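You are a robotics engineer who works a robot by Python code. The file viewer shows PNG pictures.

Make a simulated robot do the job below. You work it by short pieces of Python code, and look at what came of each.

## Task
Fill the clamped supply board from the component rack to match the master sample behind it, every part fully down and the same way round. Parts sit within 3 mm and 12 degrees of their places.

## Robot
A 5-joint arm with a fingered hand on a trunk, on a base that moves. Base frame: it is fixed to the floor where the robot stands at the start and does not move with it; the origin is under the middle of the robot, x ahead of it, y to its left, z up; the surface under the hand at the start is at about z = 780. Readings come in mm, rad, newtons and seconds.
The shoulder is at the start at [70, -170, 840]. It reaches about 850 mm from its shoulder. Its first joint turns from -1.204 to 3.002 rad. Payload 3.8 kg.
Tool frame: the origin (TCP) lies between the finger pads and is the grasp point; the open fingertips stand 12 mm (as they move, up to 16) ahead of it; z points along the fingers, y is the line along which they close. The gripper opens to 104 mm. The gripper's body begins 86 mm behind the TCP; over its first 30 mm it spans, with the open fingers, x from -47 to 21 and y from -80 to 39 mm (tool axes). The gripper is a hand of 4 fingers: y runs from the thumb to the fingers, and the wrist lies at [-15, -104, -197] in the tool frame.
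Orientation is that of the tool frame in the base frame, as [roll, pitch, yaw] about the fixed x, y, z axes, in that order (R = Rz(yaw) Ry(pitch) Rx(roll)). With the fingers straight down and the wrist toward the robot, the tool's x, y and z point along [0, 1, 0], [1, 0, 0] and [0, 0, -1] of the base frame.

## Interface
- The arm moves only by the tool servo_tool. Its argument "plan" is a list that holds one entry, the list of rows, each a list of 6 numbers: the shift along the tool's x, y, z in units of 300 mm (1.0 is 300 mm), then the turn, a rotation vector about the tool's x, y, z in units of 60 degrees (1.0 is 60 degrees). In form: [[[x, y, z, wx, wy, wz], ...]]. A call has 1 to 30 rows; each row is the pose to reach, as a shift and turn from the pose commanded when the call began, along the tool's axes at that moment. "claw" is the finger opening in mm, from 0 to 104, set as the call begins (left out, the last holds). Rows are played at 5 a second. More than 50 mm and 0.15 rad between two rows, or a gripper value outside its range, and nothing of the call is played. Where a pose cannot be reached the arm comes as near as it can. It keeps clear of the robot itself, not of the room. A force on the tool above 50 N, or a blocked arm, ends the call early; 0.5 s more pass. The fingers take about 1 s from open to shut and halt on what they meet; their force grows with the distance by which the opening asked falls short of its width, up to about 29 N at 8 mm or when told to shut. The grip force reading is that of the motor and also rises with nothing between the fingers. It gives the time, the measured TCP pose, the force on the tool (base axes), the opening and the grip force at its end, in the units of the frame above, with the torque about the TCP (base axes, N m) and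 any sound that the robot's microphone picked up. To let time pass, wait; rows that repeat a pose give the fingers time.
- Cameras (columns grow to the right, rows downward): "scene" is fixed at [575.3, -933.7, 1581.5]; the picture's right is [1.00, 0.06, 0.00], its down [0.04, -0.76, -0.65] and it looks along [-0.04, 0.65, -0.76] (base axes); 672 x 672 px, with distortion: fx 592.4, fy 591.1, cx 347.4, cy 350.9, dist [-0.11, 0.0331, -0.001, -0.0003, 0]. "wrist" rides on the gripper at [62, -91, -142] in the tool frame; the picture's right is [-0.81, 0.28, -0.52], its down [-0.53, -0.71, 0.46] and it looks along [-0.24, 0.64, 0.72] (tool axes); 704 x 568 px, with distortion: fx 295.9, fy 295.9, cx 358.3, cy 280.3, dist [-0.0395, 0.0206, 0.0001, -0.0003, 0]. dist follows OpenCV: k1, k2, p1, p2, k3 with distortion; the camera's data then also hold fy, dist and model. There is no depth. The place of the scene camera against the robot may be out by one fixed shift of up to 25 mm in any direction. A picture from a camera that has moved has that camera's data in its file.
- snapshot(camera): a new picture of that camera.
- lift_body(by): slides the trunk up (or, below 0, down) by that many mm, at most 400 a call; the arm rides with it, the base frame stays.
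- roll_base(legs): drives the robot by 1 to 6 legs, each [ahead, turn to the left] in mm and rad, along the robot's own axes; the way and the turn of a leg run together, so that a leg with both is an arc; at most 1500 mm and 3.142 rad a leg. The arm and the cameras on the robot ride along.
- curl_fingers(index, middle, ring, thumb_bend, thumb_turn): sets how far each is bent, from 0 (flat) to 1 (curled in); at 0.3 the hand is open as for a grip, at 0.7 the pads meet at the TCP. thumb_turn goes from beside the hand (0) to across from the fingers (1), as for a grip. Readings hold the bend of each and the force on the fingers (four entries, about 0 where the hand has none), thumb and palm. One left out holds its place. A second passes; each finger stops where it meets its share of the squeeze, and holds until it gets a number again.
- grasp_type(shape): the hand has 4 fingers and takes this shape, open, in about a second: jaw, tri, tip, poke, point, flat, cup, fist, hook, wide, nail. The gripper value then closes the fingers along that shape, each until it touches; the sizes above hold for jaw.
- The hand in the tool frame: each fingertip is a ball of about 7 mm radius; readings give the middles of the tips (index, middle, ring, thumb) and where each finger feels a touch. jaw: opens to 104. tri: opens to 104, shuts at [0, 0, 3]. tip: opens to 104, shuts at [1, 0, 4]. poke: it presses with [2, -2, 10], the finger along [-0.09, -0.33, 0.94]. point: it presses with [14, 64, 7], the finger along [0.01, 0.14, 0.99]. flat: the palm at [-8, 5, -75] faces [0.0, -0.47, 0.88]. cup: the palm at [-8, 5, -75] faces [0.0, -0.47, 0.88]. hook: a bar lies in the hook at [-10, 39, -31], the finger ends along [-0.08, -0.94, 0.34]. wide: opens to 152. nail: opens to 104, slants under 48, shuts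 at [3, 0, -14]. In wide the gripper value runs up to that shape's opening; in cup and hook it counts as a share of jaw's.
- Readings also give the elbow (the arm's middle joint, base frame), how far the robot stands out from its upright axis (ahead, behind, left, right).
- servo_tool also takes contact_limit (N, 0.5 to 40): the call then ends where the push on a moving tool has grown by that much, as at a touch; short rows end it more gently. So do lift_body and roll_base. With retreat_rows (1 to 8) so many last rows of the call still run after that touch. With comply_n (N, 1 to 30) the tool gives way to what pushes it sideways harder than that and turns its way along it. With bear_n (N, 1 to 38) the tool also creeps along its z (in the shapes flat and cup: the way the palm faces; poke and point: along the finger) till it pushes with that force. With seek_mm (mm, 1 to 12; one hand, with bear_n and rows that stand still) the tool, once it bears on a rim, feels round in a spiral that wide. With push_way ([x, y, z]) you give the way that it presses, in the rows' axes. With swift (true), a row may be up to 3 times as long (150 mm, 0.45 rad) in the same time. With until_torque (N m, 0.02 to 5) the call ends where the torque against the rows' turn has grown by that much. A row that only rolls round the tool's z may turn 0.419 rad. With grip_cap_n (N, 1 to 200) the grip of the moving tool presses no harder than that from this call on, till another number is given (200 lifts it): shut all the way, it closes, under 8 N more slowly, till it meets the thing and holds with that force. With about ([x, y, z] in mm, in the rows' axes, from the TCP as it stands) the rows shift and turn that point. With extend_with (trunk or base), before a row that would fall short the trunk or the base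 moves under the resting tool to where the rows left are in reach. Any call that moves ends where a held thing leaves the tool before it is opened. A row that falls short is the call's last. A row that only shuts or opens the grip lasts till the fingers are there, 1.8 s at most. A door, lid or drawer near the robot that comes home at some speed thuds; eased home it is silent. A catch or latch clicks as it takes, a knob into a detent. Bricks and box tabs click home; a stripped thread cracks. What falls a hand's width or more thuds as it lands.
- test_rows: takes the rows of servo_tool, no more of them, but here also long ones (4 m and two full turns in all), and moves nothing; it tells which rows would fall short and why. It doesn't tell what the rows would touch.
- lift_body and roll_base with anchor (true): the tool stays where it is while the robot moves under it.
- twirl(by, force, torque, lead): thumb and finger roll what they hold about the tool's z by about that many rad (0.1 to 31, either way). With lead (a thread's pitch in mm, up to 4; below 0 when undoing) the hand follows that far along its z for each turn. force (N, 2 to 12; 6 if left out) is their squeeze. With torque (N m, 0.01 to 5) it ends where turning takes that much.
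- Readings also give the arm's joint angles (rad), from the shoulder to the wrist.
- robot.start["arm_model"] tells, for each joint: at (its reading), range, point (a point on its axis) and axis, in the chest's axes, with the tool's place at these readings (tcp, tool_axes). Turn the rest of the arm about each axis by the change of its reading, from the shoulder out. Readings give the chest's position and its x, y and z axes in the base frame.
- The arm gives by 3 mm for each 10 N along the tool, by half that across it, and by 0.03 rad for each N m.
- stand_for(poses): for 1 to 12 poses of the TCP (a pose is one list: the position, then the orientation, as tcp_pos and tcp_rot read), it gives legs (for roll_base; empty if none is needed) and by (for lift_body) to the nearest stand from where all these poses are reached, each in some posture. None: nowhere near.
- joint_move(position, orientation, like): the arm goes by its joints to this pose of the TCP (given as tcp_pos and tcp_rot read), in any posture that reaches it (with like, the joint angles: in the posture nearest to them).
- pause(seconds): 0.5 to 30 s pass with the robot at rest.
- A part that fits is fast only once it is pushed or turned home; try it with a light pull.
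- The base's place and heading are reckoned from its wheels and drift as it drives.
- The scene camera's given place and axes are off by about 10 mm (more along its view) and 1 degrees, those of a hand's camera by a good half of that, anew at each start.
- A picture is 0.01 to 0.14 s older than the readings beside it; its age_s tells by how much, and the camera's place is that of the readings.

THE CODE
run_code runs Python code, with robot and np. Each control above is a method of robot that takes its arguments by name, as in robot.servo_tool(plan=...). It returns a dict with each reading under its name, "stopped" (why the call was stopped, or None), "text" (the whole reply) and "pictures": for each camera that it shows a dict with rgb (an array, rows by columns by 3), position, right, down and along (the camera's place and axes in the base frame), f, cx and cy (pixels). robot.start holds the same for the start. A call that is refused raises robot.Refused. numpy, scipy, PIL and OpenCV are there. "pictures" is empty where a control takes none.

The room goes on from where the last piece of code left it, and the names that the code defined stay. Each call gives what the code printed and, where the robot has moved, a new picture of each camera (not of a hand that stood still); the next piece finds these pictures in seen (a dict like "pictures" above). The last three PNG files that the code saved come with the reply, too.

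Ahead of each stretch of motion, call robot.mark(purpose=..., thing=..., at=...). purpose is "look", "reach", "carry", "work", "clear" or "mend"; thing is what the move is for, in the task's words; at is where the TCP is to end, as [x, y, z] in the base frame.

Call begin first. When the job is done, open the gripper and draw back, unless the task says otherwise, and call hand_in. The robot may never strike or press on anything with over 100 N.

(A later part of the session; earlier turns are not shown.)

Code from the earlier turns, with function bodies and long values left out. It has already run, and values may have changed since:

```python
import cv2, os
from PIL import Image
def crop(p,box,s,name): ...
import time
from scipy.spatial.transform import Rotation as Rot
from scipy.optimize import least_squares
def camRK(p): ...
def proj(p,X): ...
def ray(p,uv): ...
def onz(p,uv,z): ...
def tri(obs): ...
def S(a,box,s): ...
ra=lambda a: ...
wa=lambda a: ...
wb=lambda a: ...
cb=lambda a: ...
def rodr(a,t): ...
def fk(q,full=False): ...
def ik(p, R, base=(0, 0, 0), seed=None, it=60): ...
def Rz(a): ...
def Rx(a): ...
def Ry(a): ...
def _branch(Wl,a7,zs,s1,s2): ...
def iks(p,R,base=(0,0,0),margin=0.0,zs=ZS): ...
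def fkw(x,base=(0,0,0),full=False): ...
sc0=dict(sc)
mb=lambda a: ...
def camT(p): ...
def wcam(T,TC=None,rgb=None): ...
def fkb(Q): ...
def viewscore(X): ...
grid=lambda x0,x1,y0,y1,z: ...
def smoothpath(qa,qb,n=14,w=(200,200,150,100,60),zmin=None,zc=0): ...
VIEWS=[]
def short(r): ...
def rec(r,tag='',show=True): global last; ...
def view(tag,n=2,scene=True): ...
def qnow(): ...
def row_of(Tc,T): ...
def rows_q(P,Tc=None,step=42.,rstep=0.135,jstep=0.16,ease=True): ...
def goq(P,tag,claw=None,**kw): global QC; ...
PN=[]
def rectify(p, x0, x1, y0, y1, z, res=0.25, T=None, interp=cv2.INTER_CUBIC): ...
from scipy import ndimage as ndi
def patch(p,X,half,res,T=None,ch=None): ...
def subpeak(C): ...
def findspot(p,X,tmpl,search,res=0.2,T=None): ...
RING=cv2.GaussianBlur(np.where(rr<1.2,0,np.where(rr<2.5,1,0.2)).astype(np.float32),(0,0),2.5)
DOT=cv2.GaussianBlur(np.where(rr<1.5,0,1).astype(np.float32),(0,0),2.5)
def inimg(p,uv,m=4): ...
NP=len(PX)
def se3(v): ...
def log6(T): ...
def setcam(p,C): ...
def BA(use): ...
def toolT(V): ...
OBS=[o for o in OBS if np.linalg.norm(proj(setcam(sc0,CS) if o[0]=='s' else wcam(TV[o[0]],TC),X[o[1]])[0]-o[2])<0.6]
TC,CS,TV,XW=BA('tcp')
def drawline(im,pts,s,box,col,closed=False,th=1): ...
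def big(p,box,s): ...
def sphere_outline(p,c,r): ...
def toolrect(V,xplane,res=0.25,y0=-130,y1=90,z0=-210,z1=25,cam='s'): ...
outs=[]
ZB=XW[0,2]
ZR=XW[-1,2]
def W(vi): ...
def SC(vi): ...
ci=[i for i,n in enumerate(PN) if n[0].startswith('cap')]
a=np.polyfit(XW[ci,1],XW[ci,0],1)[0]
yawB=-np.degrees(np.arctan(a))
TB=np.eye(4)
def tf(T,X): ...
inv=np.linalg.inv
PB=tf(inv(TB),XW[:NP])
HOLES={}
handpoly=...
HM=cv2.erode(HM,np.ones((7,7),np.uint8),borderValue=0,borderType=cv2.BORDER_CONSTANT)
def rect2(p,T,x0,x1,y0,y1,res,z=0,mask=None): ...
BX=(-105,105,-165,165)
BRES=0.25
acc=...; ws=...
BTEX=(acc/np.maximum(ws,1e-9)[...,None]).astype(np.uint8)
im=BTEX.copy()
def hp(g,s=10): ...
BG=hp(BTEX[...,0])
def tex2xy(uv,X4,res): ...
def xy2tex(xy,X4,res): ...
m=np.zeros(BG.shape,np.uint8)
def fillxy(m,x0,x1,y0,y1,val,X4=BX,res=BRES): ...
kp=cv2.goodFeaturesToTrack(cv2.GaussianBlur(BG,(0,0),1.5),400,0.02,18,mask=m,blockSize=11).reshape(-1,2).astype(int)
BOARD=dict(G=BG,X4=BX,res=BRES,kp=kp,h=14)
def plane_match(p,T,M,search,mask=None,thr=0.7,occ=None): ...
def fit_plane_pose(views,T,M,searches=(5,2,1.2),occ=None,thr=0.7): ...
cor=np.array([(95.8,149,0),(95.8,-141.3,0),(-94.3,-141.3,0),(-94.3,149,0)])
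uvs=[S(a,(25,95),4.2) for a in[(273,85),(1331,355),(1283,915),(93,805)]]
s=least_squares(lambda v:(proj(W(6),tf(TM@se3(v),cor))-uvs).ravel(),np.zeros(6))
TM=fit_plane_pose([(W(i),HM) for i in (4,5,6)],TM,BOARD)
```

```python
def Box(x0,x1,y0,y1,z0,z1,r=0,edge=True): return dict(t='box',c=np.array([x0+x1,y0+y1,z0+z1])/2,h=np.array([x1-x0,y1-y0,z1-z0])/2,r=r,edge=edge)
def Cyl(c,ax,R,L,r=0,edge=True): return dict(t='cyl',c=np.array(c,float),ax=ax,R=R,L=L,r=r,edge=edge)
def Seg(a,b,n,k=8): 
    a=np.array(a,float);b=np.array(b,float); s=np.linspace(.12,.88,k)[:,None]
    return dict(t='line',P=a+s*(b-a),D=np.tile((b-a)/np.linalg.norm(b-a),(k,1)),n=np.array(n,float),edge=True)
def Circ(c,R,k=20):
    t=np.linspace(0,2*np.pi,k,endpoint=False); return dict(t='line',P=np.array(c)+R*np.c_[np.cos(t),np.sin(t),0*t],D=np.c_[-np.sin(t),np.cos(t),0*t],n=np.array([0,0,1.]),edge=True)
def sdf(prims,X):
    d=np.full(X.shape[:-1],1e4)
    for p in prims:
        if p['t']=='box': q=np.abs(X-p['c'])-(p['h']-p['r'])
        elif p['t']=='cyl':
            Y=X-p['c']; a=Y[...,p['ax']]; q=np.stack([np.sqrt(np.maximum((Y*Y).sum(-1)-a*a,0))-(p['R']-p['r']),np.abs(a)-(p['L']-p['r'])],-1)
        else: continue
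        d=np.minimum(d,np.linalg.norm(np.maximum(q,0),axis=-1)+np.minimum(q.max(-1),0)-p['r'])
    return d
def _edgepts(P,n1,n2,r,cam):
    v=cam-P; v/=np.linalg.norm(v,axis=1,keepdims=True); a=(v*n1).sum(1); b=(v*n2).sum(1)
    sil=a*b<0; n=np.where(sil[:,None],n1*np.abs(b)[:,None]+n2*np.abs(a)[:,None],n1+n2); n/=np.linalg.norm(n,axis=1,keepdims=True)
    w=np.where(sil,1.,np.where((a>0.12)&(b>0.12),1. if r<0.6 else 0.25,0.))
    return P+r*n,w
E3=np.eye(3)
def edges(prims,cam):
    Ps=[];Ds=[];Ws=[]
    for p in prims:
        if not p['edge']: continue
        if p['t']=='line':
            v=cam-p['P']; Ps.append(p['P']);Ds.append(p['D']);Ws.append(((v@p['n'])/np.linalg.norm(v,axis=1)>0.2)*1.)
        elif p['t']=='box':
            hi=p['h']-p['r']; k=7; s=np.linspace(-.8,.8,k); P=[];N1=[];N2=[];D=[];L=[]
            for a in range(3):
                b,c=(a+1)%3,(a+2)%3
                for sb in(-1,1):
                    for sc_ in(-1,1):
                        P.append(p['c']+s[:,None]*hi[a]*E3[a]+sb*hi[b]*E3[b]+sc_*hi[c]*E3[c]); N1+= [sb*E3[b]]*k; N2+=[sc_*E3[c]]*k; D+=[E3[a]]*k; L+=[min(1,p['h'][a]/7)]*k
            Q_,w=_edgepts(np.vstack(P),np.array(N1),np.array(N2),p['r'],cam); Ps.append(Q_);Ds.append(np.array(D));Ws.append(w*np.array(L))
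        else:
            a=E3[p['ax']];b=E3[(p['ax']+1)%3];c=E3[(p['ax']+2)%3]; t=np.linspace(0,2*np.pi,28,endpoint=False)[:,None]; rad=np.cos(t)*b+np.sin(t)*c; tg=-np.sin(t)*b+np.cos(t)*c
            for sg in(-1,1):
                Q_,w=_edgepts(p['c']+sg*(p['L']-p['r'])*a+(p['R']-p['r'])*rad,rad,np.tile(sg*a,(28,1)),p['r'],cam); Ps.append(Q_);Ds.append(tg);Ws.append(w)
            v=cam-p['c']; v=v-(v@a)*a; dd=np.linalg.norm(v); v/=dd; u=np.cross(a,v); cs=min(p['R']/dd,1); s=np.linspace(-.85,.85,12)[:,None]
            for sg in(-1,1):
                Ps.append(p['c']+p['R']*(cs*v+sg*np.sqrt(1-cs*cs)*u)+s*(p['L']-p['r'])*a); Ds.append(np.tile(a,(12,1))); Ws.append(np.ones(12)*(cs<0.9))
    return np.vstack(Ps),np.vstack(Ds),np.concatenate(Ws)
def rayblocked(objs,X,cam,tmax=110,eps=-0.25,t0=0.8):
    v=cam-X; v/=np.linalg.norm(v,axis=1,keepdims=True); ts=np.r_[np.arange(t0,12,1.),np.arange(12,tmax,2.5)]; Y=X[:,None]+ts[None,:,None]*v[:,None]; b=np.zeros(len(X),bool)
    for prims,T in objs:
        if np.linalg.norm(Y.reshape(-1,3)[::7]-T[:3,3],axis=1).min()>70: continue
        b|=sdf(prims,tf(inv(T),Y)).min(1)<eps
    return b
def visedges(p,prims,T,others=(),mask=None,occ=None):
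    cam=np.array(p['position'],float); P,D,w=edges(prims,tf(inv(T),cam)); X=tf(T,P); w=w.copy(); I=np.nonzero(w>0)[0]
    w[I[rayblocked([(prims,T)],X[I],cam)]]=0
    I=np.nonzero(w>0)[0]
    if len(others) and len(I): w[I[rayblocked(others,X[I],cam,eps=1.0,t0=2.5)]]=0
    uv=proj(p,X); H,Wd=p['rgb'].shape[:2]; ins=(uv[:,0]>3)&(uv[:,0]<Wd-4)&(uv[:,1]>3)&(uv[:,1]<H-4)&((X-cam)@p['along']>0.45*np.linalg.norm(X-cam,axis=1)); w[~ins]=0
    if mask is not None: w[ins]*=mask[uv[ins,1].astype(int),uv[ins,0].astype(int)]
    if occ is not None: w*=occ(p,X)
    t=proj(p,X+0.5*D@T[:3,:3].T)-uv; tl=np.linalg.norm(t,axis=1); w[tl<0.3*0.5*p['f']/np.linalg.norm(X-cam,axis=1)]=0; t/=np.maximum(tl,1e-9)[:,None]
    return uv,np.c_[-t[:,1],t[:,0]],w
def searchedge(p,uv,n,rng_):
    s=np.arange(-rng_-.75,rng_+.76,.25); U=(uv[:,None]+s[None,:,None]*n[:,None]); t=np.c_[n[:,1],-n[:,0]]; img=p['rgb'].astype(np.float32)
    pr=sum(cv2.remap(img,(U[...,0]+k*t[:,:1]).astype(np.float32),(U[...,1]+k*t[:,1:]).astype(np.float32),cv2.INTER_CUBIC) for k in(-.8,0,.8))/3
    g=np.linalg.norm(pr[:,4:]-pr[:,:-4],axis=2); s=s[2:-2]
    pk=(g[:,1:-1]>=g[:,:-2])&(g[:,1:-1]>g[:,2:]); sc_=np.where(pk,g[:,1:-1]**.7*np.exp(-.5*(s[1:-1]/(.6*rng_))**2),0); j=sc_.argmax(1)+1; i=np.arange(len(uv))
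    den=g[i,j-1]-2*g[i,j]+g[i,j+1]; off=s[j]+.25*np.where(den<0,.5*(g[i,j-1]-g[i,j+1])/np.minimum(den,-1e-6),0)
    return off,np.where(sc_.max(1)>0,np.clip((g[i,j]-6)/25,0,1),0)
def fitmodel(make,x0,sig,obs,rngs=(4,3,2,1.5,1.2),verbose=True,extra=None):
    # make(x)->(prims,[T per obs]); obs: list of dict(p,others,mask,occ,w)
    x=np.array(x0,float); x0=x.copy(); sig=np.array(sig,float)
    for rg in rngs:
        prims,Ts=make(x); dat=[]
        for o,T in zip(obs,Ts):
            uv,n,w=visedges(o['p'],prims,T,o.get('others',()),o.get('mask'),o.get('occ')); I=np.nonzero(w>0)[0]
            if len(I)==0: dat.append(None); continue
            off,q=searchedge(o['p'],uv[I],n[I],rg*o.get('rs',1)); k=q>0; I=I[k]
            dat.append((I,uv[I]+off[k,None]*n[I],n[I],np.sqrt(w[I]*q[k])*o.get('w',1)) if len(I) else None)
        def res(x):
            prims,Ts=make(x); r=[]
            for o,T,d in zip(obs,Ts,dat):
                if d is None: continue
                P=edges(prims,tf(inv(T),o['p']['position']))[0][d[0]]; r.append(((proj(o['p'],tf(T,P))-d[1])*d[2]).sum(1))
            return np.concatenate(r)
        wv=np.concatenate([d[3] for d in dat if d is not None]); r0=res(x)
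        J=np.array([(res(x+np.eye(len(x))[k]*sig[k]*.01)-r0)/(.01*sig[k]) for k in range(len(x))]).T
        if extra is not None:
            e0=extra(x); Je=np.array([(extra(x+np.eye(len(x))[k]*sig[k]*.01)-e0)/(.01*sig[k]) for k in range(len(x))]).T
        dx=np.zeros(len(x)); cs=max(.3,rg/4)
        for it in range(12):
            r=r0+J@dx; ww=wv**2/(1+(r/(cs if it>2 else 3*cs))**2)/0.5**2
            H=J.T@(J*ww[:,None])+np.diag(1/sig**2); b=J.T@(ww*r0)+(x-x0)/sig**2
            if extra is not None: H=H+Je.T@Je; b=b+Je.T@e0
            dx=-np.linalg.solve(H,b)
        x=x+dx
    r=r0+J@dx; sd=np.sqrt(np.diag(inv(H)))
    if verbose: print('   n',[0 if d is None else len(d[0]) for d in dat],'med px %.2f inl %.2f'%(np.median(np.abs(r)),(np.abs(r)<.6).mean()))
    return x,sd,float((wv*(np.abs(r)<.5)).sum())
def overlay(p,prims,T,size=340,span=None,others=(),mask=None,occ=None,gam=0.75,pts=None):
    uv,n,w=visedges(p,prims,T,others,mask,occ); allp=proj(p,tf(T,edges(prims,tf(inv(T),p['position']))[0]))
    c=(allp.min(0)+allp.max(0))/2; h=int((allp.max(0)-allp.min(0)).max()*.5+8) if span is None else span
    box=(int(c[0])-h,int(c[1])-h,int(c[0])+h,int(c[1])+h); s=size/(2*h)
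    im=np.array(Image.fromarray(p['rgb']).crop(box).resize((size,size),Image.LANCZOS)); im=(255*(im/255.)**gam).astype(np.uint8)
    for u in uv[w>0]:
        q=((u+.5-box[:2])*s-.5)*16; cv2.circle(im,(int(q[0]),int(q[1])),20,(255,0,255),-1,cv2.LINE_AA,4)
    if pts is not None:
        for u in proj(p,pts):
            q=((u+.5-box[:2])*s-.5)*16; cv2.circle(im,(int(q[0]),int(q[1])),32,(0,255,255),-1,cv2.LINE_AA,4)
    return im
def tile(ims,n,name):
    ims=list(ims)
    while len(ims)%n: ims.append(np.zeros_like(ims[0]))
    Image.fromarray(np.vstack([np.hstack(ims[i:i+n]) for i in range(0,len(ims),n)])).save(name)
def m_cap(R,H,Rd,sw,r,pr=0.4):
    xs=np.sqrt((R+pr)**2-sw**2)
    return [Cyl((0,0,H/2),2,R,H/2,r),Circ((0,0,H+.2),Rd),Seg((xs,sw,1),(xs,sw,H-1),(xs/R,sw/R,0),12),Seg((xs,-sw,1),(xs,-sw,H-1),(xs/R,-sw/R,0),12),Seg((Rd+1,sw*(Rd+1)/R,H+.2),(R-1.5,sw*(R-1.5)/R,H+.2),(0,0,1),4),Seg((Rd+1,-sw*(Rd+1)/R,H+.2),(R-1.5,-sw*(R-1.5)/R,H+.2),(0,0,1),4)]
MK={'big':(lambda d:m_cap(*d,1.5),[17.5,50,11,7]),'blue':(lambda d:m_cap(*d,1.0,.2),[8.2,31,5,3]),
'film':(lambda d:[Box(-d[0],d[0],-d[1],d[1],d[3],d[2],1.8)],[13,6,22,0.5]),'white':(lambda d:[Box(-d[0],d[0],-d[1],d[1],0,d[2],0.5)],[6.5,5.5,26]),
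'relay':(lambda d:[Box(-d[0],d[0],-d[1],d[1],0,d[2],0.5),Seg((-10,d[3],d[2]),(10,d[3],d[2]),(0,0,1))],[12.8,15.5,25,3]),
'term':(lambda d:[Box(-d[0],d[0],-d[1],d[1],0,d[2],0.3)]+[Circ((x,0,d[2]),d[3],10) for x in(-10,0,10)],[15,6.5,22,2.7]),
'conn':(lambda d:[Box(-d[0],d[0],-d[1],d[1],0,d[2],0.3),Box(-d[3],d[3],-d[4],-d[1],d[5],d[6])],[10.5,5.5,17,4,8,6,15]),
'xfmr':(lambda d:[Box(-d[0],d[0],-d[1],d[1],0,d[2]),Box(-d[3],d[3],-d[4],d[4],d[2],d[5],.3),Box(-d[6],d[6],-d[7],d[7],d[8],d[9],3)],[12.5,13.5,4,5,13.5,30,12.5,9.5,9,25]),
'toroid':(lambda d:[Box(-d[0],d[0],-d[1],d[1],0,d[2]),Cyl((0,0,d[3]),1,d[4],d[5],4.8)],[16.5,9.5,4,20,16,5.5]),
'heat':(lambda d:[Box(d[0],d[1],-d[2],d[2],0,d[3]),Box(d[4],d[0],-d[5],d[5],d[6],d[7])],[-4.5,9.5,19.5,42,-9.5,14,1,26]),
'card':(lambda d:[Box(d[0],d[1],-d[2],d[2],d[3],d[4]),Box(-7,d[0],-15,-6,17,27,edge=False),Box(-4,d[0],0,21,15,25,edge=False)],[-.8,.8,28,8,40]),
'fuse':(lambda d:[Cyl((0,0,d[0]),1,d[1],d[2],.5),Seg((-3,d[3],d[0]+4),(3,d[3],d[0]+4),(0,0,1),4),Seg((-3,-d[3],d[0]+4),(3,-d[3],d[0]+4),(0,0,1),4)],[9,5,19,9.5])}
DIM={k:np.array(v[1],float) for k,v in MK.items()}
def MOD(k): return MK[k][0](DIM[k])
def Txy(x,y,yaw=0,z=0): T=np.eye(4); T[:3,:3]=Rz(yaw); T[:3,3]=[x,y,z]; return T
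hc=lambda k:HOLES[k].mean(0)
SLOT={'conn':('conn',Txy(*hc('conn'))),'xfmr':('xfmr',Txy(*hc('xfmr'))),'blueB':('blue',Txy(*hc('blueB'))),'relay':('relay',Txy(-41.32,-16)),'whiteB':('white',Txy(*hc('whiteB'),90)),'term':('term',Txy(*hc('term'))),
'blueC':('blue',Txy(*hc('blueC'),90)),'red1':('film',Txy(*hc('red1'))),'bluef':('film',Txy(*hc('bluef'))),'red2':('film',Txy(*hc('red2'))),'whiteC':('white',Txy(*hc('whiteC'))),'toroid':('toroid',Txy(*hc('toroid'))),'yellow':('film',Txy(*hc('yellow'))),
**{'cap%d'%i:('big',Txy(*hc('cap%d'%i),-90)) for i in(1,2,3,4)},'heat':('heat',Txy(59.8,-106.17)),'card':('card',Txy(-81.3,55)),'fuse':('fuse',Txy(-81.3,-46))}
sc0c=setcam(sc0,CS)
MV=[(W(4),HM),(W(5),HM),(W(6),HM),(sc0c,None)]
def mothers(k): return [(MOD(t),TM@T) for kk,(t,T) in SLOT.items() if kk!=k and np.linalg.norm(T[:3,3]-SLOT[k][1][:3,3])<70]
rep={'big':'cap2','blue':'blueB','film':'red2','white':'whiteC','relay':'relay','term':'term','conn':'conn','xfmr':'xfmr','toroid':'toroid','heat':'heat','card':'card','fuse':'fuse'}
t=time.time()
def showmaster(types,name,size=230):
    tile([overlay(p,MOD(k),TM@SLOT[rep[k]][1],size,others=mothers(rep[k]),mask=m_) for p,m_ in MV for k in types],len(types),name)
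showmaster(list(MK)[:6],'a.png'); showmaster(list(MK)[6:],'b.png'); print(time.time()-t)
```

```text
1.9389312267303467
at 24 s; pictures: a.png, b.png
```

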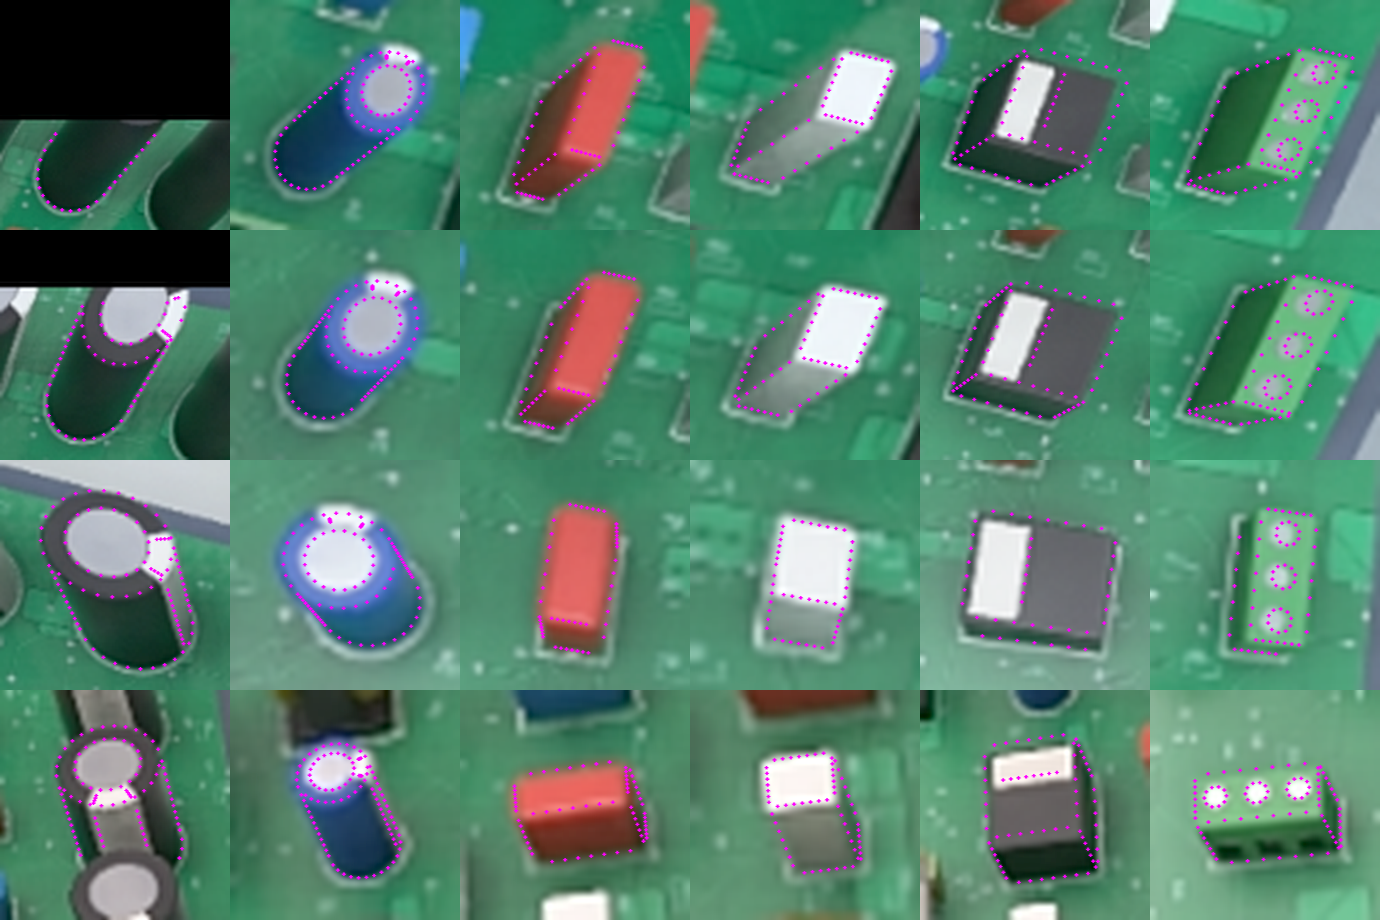

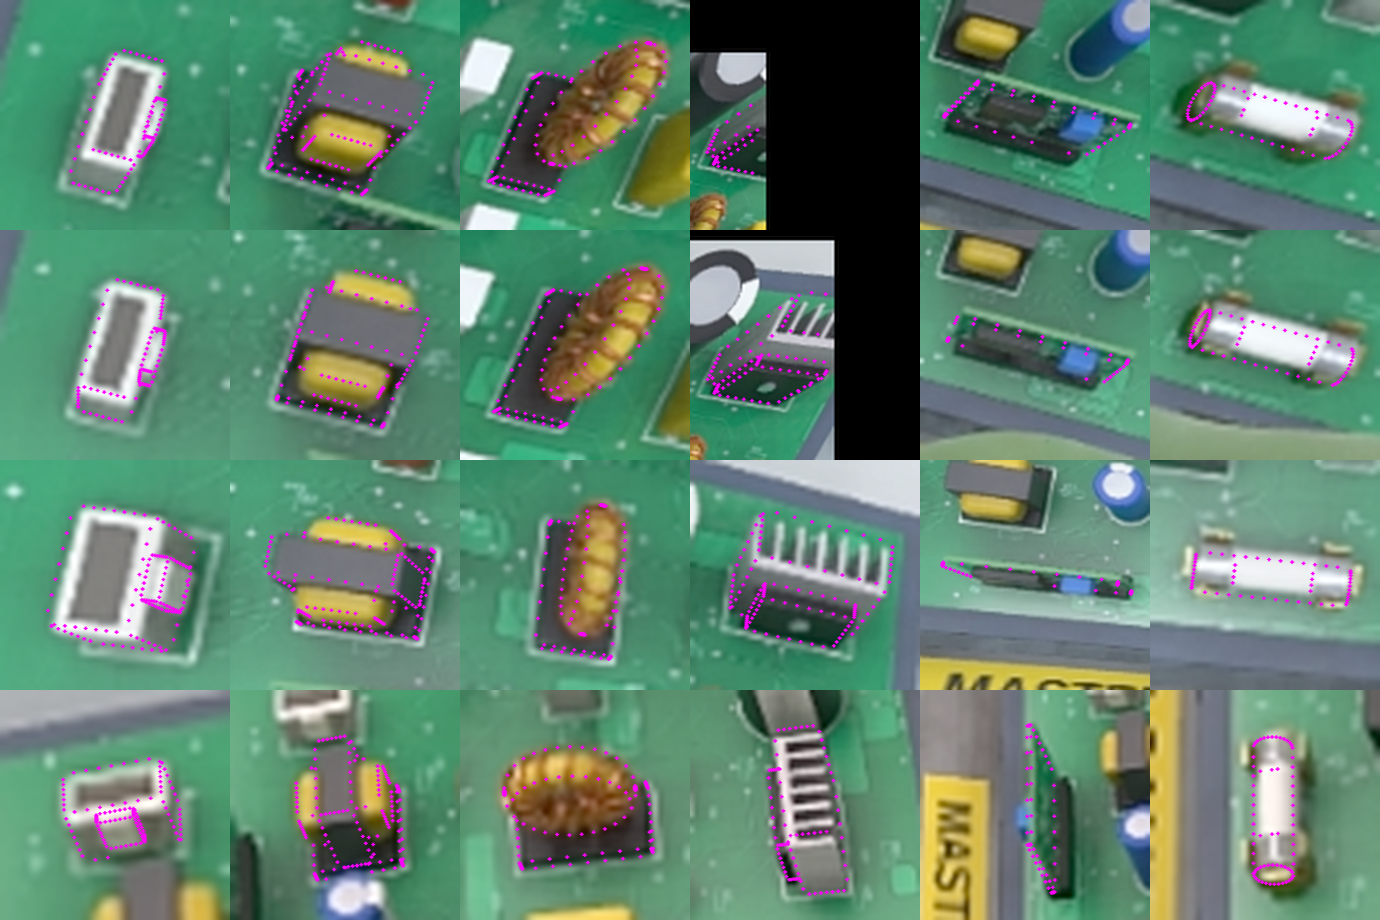

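```python
BOARDS=dict(BOARD); BOARDS['G']=cv2.GaussianBlur(BG,(0,0),2.5); BOARDS['h']=22
mb_=plane_match(sc0c,TB,BOARDS,2); mm_=plane_match(sc0c,TM,BOARDS,2,thr=0.8)
Xs=[tf(TB,m_[0]) for m_ in mb_]+[tf(TM,m_[0]) for m_ in mm_]; Us=[m_[1] for m_ in mb_+mm_]; nr=0
for X in XW[NP:]:
    Y,s_=findspot(sc0c,X,cv2.GaussianBlur(DOT,(0,0),3),2.5)
    if Y is not None and s_>0.7: Xs+= [X]*3; Us+=[proj(sc0c,Y)[0]]*3; nr+=1
s=least_squares(lambda v:(proj(setcam(sc0,CS@se3(v)),Xs)-Us).ravel(),np.zeros(6),loss='cauchy',f_scale=.2,x_scale=[1,1,1,.001,.001,.001]); print(len(mb_),len(mm_),nr,s.x[:3],np.degrees(s.x[3:]),np.median(np.abs(s.fun)),s.fun[-6*nr:].reshape(-1,6)[:,:2].T)
CS=CS@se3(s.x); sc0c=setcam(sc0,CS); MV[3]=(sc0c,None)
DIM['card']=np.array([-.8,.8,28,8,44.]); DIM['fuse'][0]=11; DIM['relay'][2]=24
for k in MK:
    ks=[kk for kk in SLOT if SLOT[kk][0]==k]; free=k in('relay','card','fuse','conn')
    obs=[dict(p=p,mask=m_,others=mothers(kk)) for kk in ks for p,m_ in MV]; nd=len(DIM[k])
    def make(x): return MK[k][0](x[:nd]),[TM@SLOT[kk][1]@Txy(x[nd],x[nd+1]) for kk in ks for _ in MV]
    x,sd,_=fitmodel(make,np.r_[DIM[k],0,0],np.r_[np.full(nd,1.2),[1 if free else .15]*2],obs,rngs=(2.5,2,1.5,1.2))
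    print(k,x,'sd',sd); DIM[k]=x[:nd]
    if k in('relay','card','fuse'): SLOT[k]=(k,SLOT[k][1]@Txy(x[nd],x[nd+1]))
showmaster(list(MK)[6:],'b.png')
```

```text
259 87 10 [ 0.75 -1.85 -0.38] [-0.11 -0.04  0.02] 0.07041580817337945 [[ 0.01 -0.04 -0.05 -0.1  -0.05 -0.06 -0.02 -0.01 -0.02  0.03]
 [-0.01 -0.12 -0.06  0.08 -0.    0.03 -0.14  0.07 -0.04 -0.14]]
   n [17, 72, 102, 94, 25, 68, 100, 96, 42, 84, 102, 100, 47, 91, 90, 111] med px 0.25 inl 0.85
big [17.32 49.94 10.81  8.72  0.13 -0.06] sd [0.03 0.07 0.04 0.07 0.03 0.04]
   n [91, 90, 89, 104, 102, 89, 89, 89] med px 0.20 inl 0.92
blue [ 8.85 31.95  5.52  4.95  0.08 -0.01] sd [0.04 0.1  0.05 0.11 0.04 0.04]
   n [59, 49, 57, 49, 62, 46, 57, 54, 61, 59, 49, 63, 40, 60, 59, 63] med px 0.24 inl 0.89
film [12.99  6.15 20.95 -1.5  -0.13 -0.03] sd [0.05 0.04 0.13 0.17 0.05 0.04]
   n [63, 63, 35, 62, 62, 63, 49, 63] med px 0.13 inl 0.95
white [ 7.02  5.98 25.73 -0.07  0.04] sd [0.05 0.04 0.1  0.05 0.04]
   n [66, 68, 43, 67] med px 0.17 inl 0.85
relay [13.37 15.08 20.27  4.47 -0.01 -0.7 ] sd [0.08 0.09 0.18 0.14 0.08 0.09]
   n [93, 92, 72, 88] med px 0.19 inl 0.86
term [15.33  6.7  19.57  2.6  -0.03  0.16] sd [0.06 0.08 0.14 0.07 0.06 0.07]
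   n [88, 95, 120, 120] med px 0.21 inl 0.91
conn [10.95  5.58 14.19  3.75  8.11  4.84 13.76 -0.21  0.12] sd [0.07 0.08 0.25 0.12 0.16 0.49 0.33 0.07 0.09]
   n [142, 115, 150, 140] med px 0.18 inl 0.87
xfmr [12.77 13.9   0.44  5.99 13.83 26.13 12.58  9.56  7.91 22.6  -0.12  0.01] sd [0.1  0.09 0.3  0.08 0.07 0.2  0.11 0.12 0.43 0.34 0.06 0.05]
   n [112, 115, 104, 114] med px 0.20 inl 0.79
toroid [16.93  9.73  0.32 20.06 16.2   5.19  0.03  0.03] sd [0.1  0.1  0.23 0.16 0.06 0.1  0.07 0.07]
   n [45, 95, 116, 81] med px 0.18 inl 0.84
heat [-4.98  9.88 19.9  39.89 -9.86 15.46  0.   23.51 -0.01  0.05] sd [0.19 0.22 0.1  0.27 0.19 0.11 0.24 0.23 0.15 0.07]
   n [58, 41, 38, 61] med px 0.24 inl 0.82
card [ 0.32  0.4  27.92  8.01 43.13  0.5  -0.98] sd [0.65 0.65 0.15 0.72 0.35 0.65 0.16]
   n [72, 73, 56, 73] med px 0.19 inl 0.83
fuse [10.64  4.8  19.02 10.22  1.88  0.12] sd [0.16 0.06 0.08 0.13 0.07 0.08]
at 24 s; pictures: b.png
```

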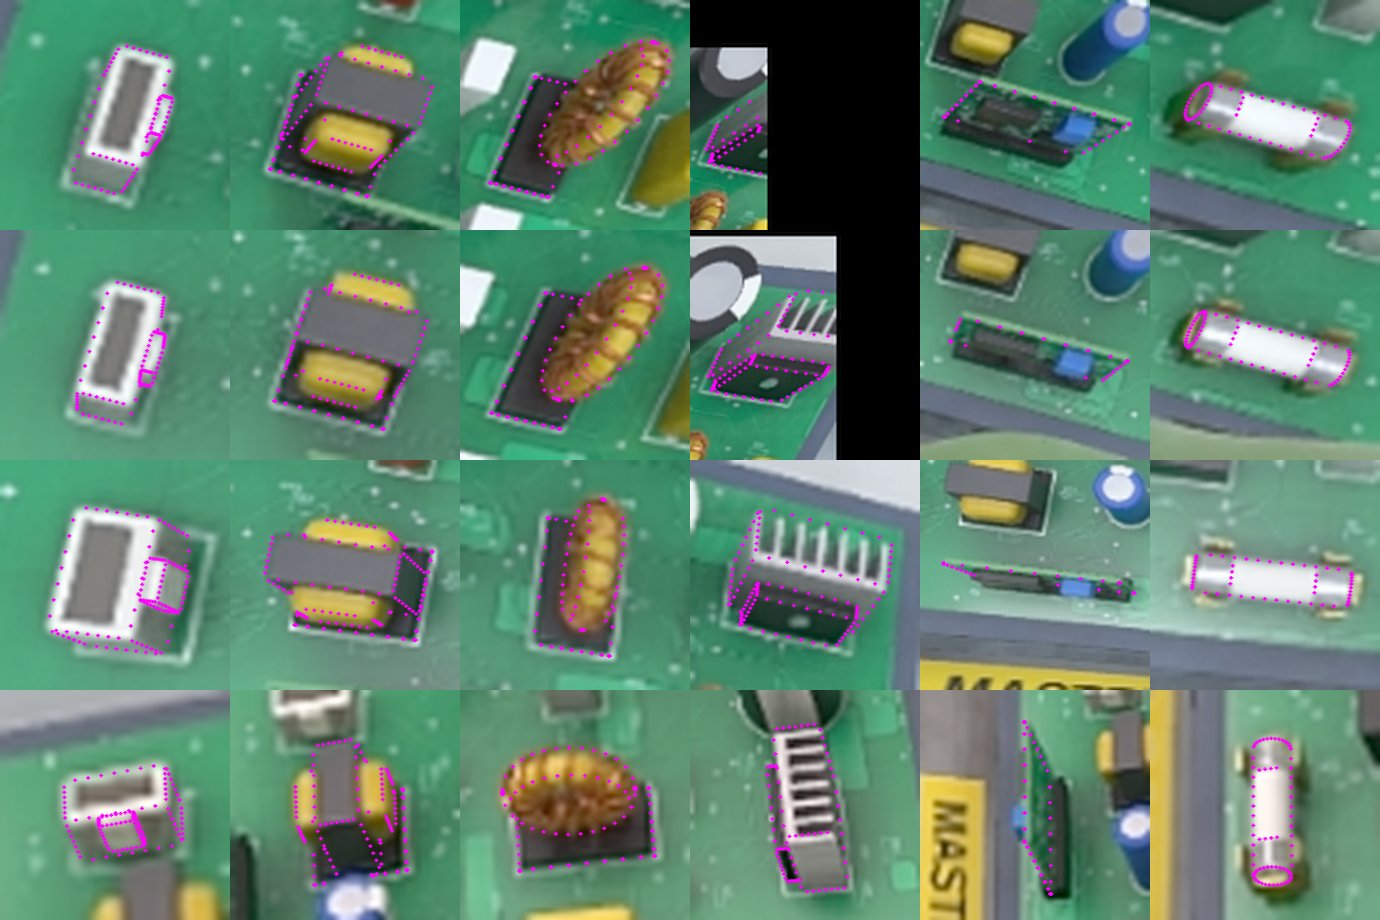

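```python
TR=Txy(533.7,-98.0,yawB,ZR); print(tf(inv(TR),XW[NP:]).round(1).tolist())
RX=(-140,140,-165,165)
def gridded(im,X4,res,step=20):
    im=im.copy()
    for x in range(int(np.ceil(X4[0]/step))*step,int(X4[1])+1,step):
        cv2.putText(im,str(x),(0,int((X4[1]-x)/res)+4),0,0.4,(255,255,0),1)
        for y in range(int(np.ceil(X4[2]/step))*step,int(X4[3])+1,step):
            cv2.circle(im,(int((X4[3]-y)/res),int((X4[1]-x)/res)),1,(255,255,0),-1)
            cv2.putText(im,str(y),(int((X4[3]-y)/res)-12,12),0,0.4,(255,255,0),1)
    return im
Image.fromarray(gridded(rect2(W(4),TR,*RX,0.27,z=6)[0],RX,0.27)).save('a.png')
Image.fromarray(gridded(rect2(W(2),TR,-140,190,-165,165,0.36,z=6)[0],(-140,190,-165,165),0.36)).save('b.png')
```

```text
[[104.9, 134.9, 0.0], [104.9, 124.9, 0.0], [105.0, -125.0, 0.0], [105.0, -135.1, 0.0], [34.8, -76.2, 0.0], [-35.1, 74.8, 0.0], [-35.1, -76.3, 0.0], [-35.1, -126.4, 0.0], [-35.1, -133.9, 0.0], [-105.2, 133.4, 0.0], [-105.2, 125.9, 0.0], [-105.1, 76.1, 0.0], [-105.2, 53.5, 0.0]]
at 24 s; pictures: a.png, b.png
```

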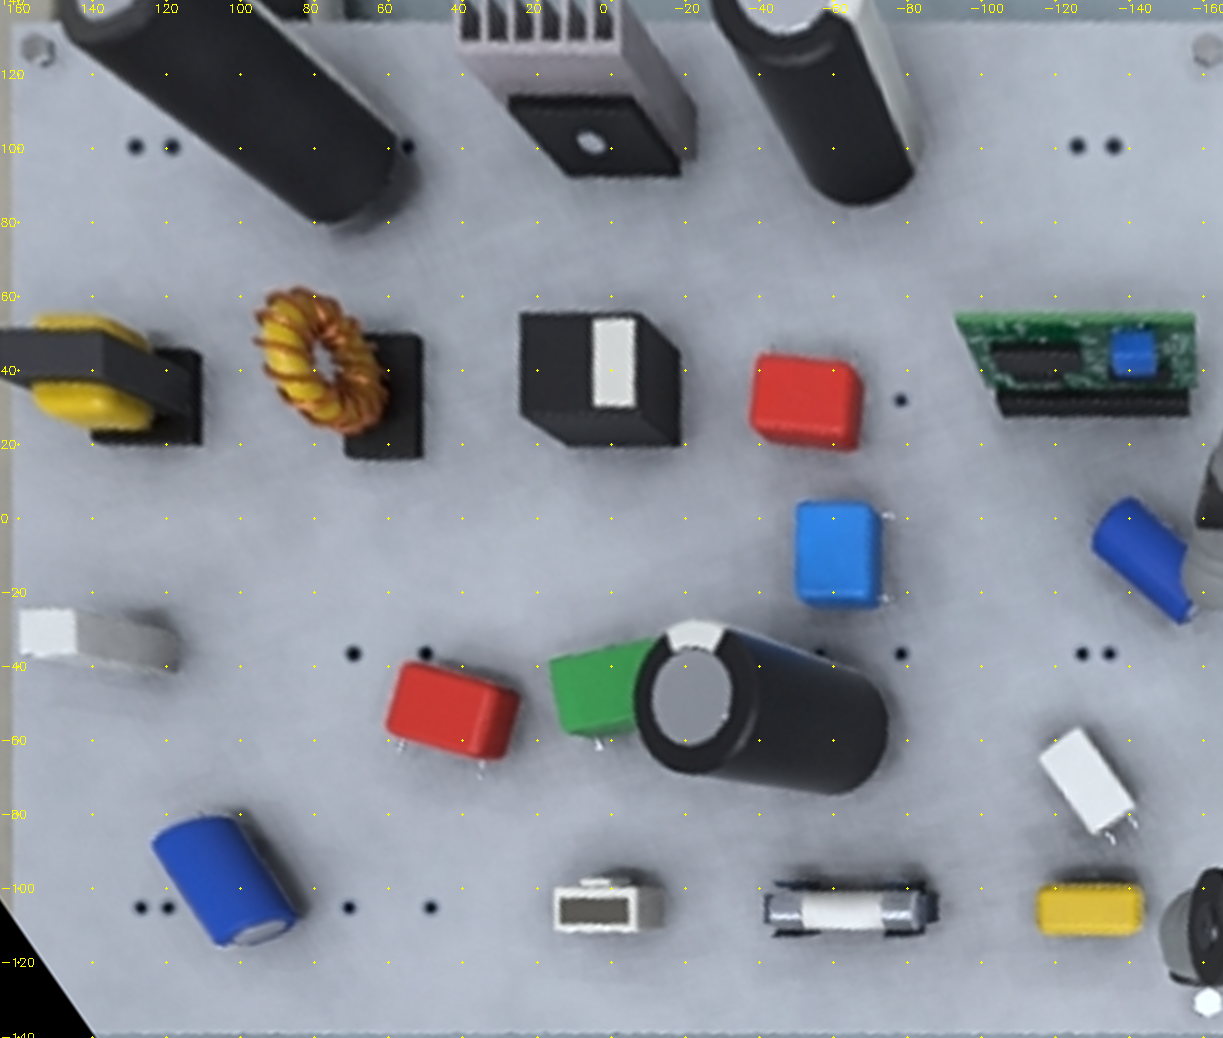

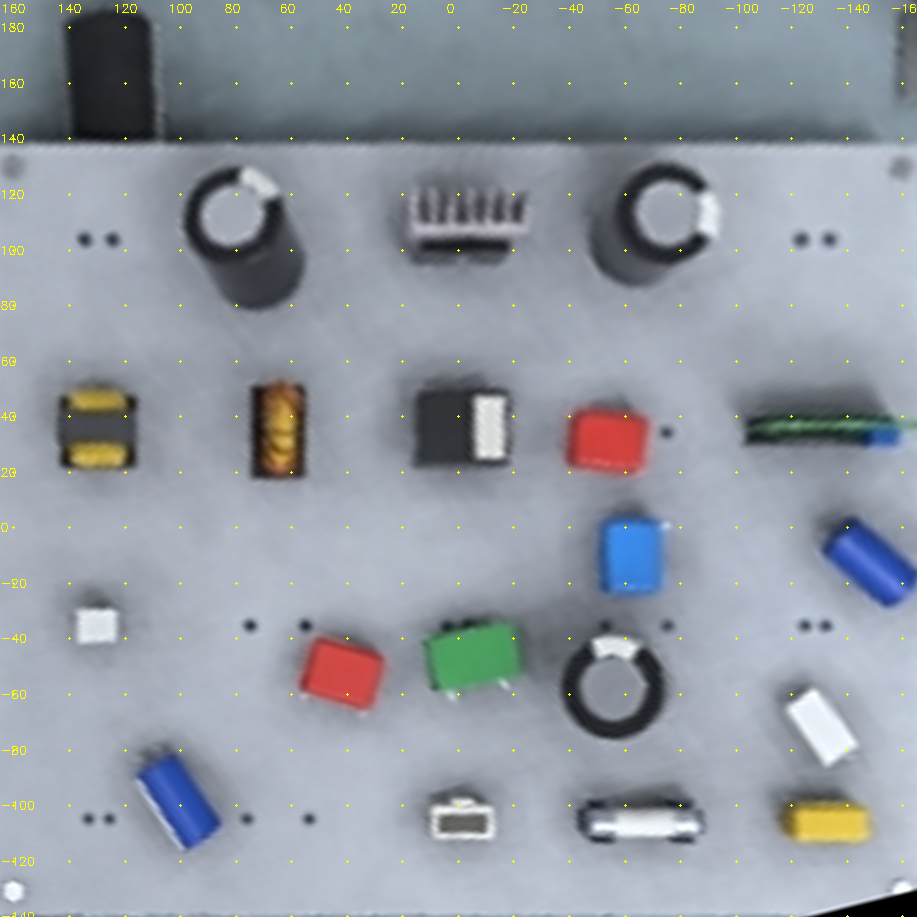

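```python
DIM['film']=np.array([13,6,20.7,0.]); DIM['xfmr'][2]=3; DIM['toroid'][2]=3; DIM['card']=np.array([-.8,.8,28,8,43.]); DIM['heat'][6]=.5
def lying(cx,cy,psi,H,zc,roll=0):
    z=np.array([np.cos(np.radians(psi)),np.sin(np.radians(psi)),0]); y=np.array([0,0,1.]); R=np.c_[np.cross(y,z),y,z]@Rz(roll)
    T=np.eye(4); T[:3,:3]=R; T[:3,3]=np.array([cx,cy,zc])-z*H/2; return T
PARTS={'xfmr':('xfmr',Txy(35,130)),'toroid':('toroid',Txy(35,65)),'relay':('relay',Txy(35,0,180)),'card':('card',Txy(35,-130)),'heat':('heat',Txy(106,0)),'bigC':('big',Txy(105,-65,-90)),
'whiteS':('white',Txy(-35,130,90)),'conn':('conn',Txy(-105,0,90)),'fuse':('fuse',Txy(-105,-65,0,10)),'yellow':('film',Txy(-105,-130,90)),
'redA':('film',lying(-52,42,-15,21,6)),'redB':('film',lying(31,-52,173,21,6)),'bluef':('film',lying(-10,-61,90,21,6)),'term':('term',lying(-46,-4,10,20,6.7)),'whiteL':('white',lying(-71,-128,35,26,6)),
'blue1':('blue',lying(-98,101,-148,32,9,180)),'blue2':('blue',lying(-12,-146,-129,32,9,0)),'bigA':('big',Txy(97,73,-40,4)),'bigB':('big',Txy(-57,-56,0,4)),'bigT':('big',lying(168,128,0,50,780-ZR+17.5,190))}
PARTS={k:[t,TR@T] for k,(t,T) in PARTS.items()}
RV=[(W(i),HM) for i in (0,2,3,4,5,7,8,9)]+[(sc0c,None)]
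RACKBOX=[Box(-139,139,-169,169,-12,0)]
def rothers(k): return [(MOD(t),T) for kk,(t,T) in PARTS.items() if kk!=k and np.linalg.norm(T[:3,3]-PARTS[k][1][:3,3])<90]
def rackocc(p,X):
    c=tf(inv(TR),p['position']); Y=tf(inv(TR),X); out=np.ones(len(X))
    for z in(0,-6,-12):
        s=(z-Y[:,2])/(c[2]-Y[:,2]); Z=Y+s[:,None]*(c-Y); out*=~((s>0.002)&(np.abs(Z[:,0])<141)&(np.abs(Z[:,1])<171)&(Y[:,2]<-2))
    return out
def centred(T,v,h): C=Txy(0,0,0,h); return T@C@se3(v)@inv(C)
HH={'big':25,'blue':16,'film':10,'white':13,'relay':10,'term':10,'conn':7,'xfmr':13,'toroid':18,'heat':20,'card':25,'fuse':10.6}
def refit(k,views,sig=(3,3,3,.15,.15,.15),rngs=(4,3,2,1.5,1.2),verbose=False):
    t,T=PARTS[k]; obs=[dict(p=p,mask=m_,others=rothers(k),occ=rackocc) for p,m_ in views]; pr=MOD(t)
    x,sd,sc_=fitmodel(lambda x:(pr,[centred(T,x,HH[t])]*len(obs)),np.zeros(6),sig,obs,rngs,verbose); PARTS[k][1]=centred(T,x,HH[t]); return sd
def descr(k):
    T=inv(TR)@PARTS[k][1]; return '%-7s o=%s x=%s z=%s'%(k,T[:3,3].round(1),T[:3,0],T[:3,2])
for rep_ in range(2):
    for k in PARTS: sd=refit(k,RV,verbose=False)
for k in PARTS: print(descr(k))
def showrack(ks,views,name,size=200):
    tile([overlay(p,MOD(PARTS[k][0]),PARTS[k][1],size,others=rothers(k),mask=m_,occ=rackocc) for p,m_ in views for k in ks],len(ks),name)
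showrack(['redA','redB','bluef','term','whiteL','blue1','blue2'],[RV[i] for i in(1,3,4,5,8)],'a.png')
showrack(['bigA','bigB','bigT','bigC','card','fuse'],[RV[i] for i in(0,1,2,3,5,8)],'b.png',220)
```

```text
xfmr    o=[ 35.  129.9  -0.6] x=[ 1.   -0.    0.01] z=[-0.01 -0.01  1.  ]
toroid  o=[34.8 64.9  0.5] x=[ 1.   -0.    0.01] z=[-0.01 -0.02  1.  ]
relay   o=[34.9  0.  -0.5] x=[-1.   -0.    0.01] z=[0.01 0.03 1.  ]
card    o=[  35.5 -129.9    0.1] x=[1.   0.   0.04] z=[-0.04 -0.    1.  ]
heat    o=[106.    0.   -0.1] x=[ 1. -0.  0.] z=[-0.   -0.01  1.  ]
bigC    o=[105.1 -65.2   0. ] x=[ 0.01 -1.   -0.  ] z=[-0.01 -0.    1.  ]
whiteS  o=[-34.7 130.1  -0.1] x=[-0.01  1.    0.02] z=[-0.02 -0.02  1.  ]
conn    o=[-105.8   -0.8    0.3] x=[-0.03  1.    0.  ] z=[0.03 0.   1.  ]
fuse    o=[-104.9  -66.1    0.1] x=[1.   0.02 0.05] z=[-0.05  0.07  1.  ]
yellow  o=[-104.5 -130.1   -0.6] x=[-0.01  1.   -0.01] z=[-0.05  0.01  1.  ]
redA    o=[-62.1  44.7   6.5] x=[ 0.25  0.97 -0.  ] z=[ 0.97 -0.25 -0.01]
redB    o=[ 41.4 -54.3   6.2] x=[-0.12 -0.99 -0.04] z=[-0.99  0.12 -0.02]
bluef   o=[-10.4 -72.    5.9] x=[-1.    0.02 -0.  ] z=[0.02 1.   0.02]
term    o=[-55.9  -6.4   6.9] x=[-0.19  0.98  0.01] z=[0.98 0.19 0.01]
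whiteL  o=[ -81.5 -136.1    5.3] x=[-0.58  0.82  0.01] z=[0.82 0.58 0.03]
blue1   o=[-85.1 110.1   8.2] x=[-0.55  0.82  0.16] z=[-0.83 -0.56  0.03]
blue2   o=[  -1.9 -135.     8.1] x=[ 0.74 -0.63 -0.23] z=[-0.65 -0.76  0.03]
bigA    o=[95.3 72.1  4.7] x=[ 0.77 -0.64  0.  ] z=[0.17 0.21 0.96]
bigB    o=[-57.  -59.7   4.7] x=[ 1.   -0.07  0.01] z=[0.01 0.27 0.96]
bigT    o=[142.4 125.7 -30.7] x=[ 0.03 -0.98 -0.2 ] z=[1.   0.02 0.04]
at 24 s; pictures: a.png, b.png
```

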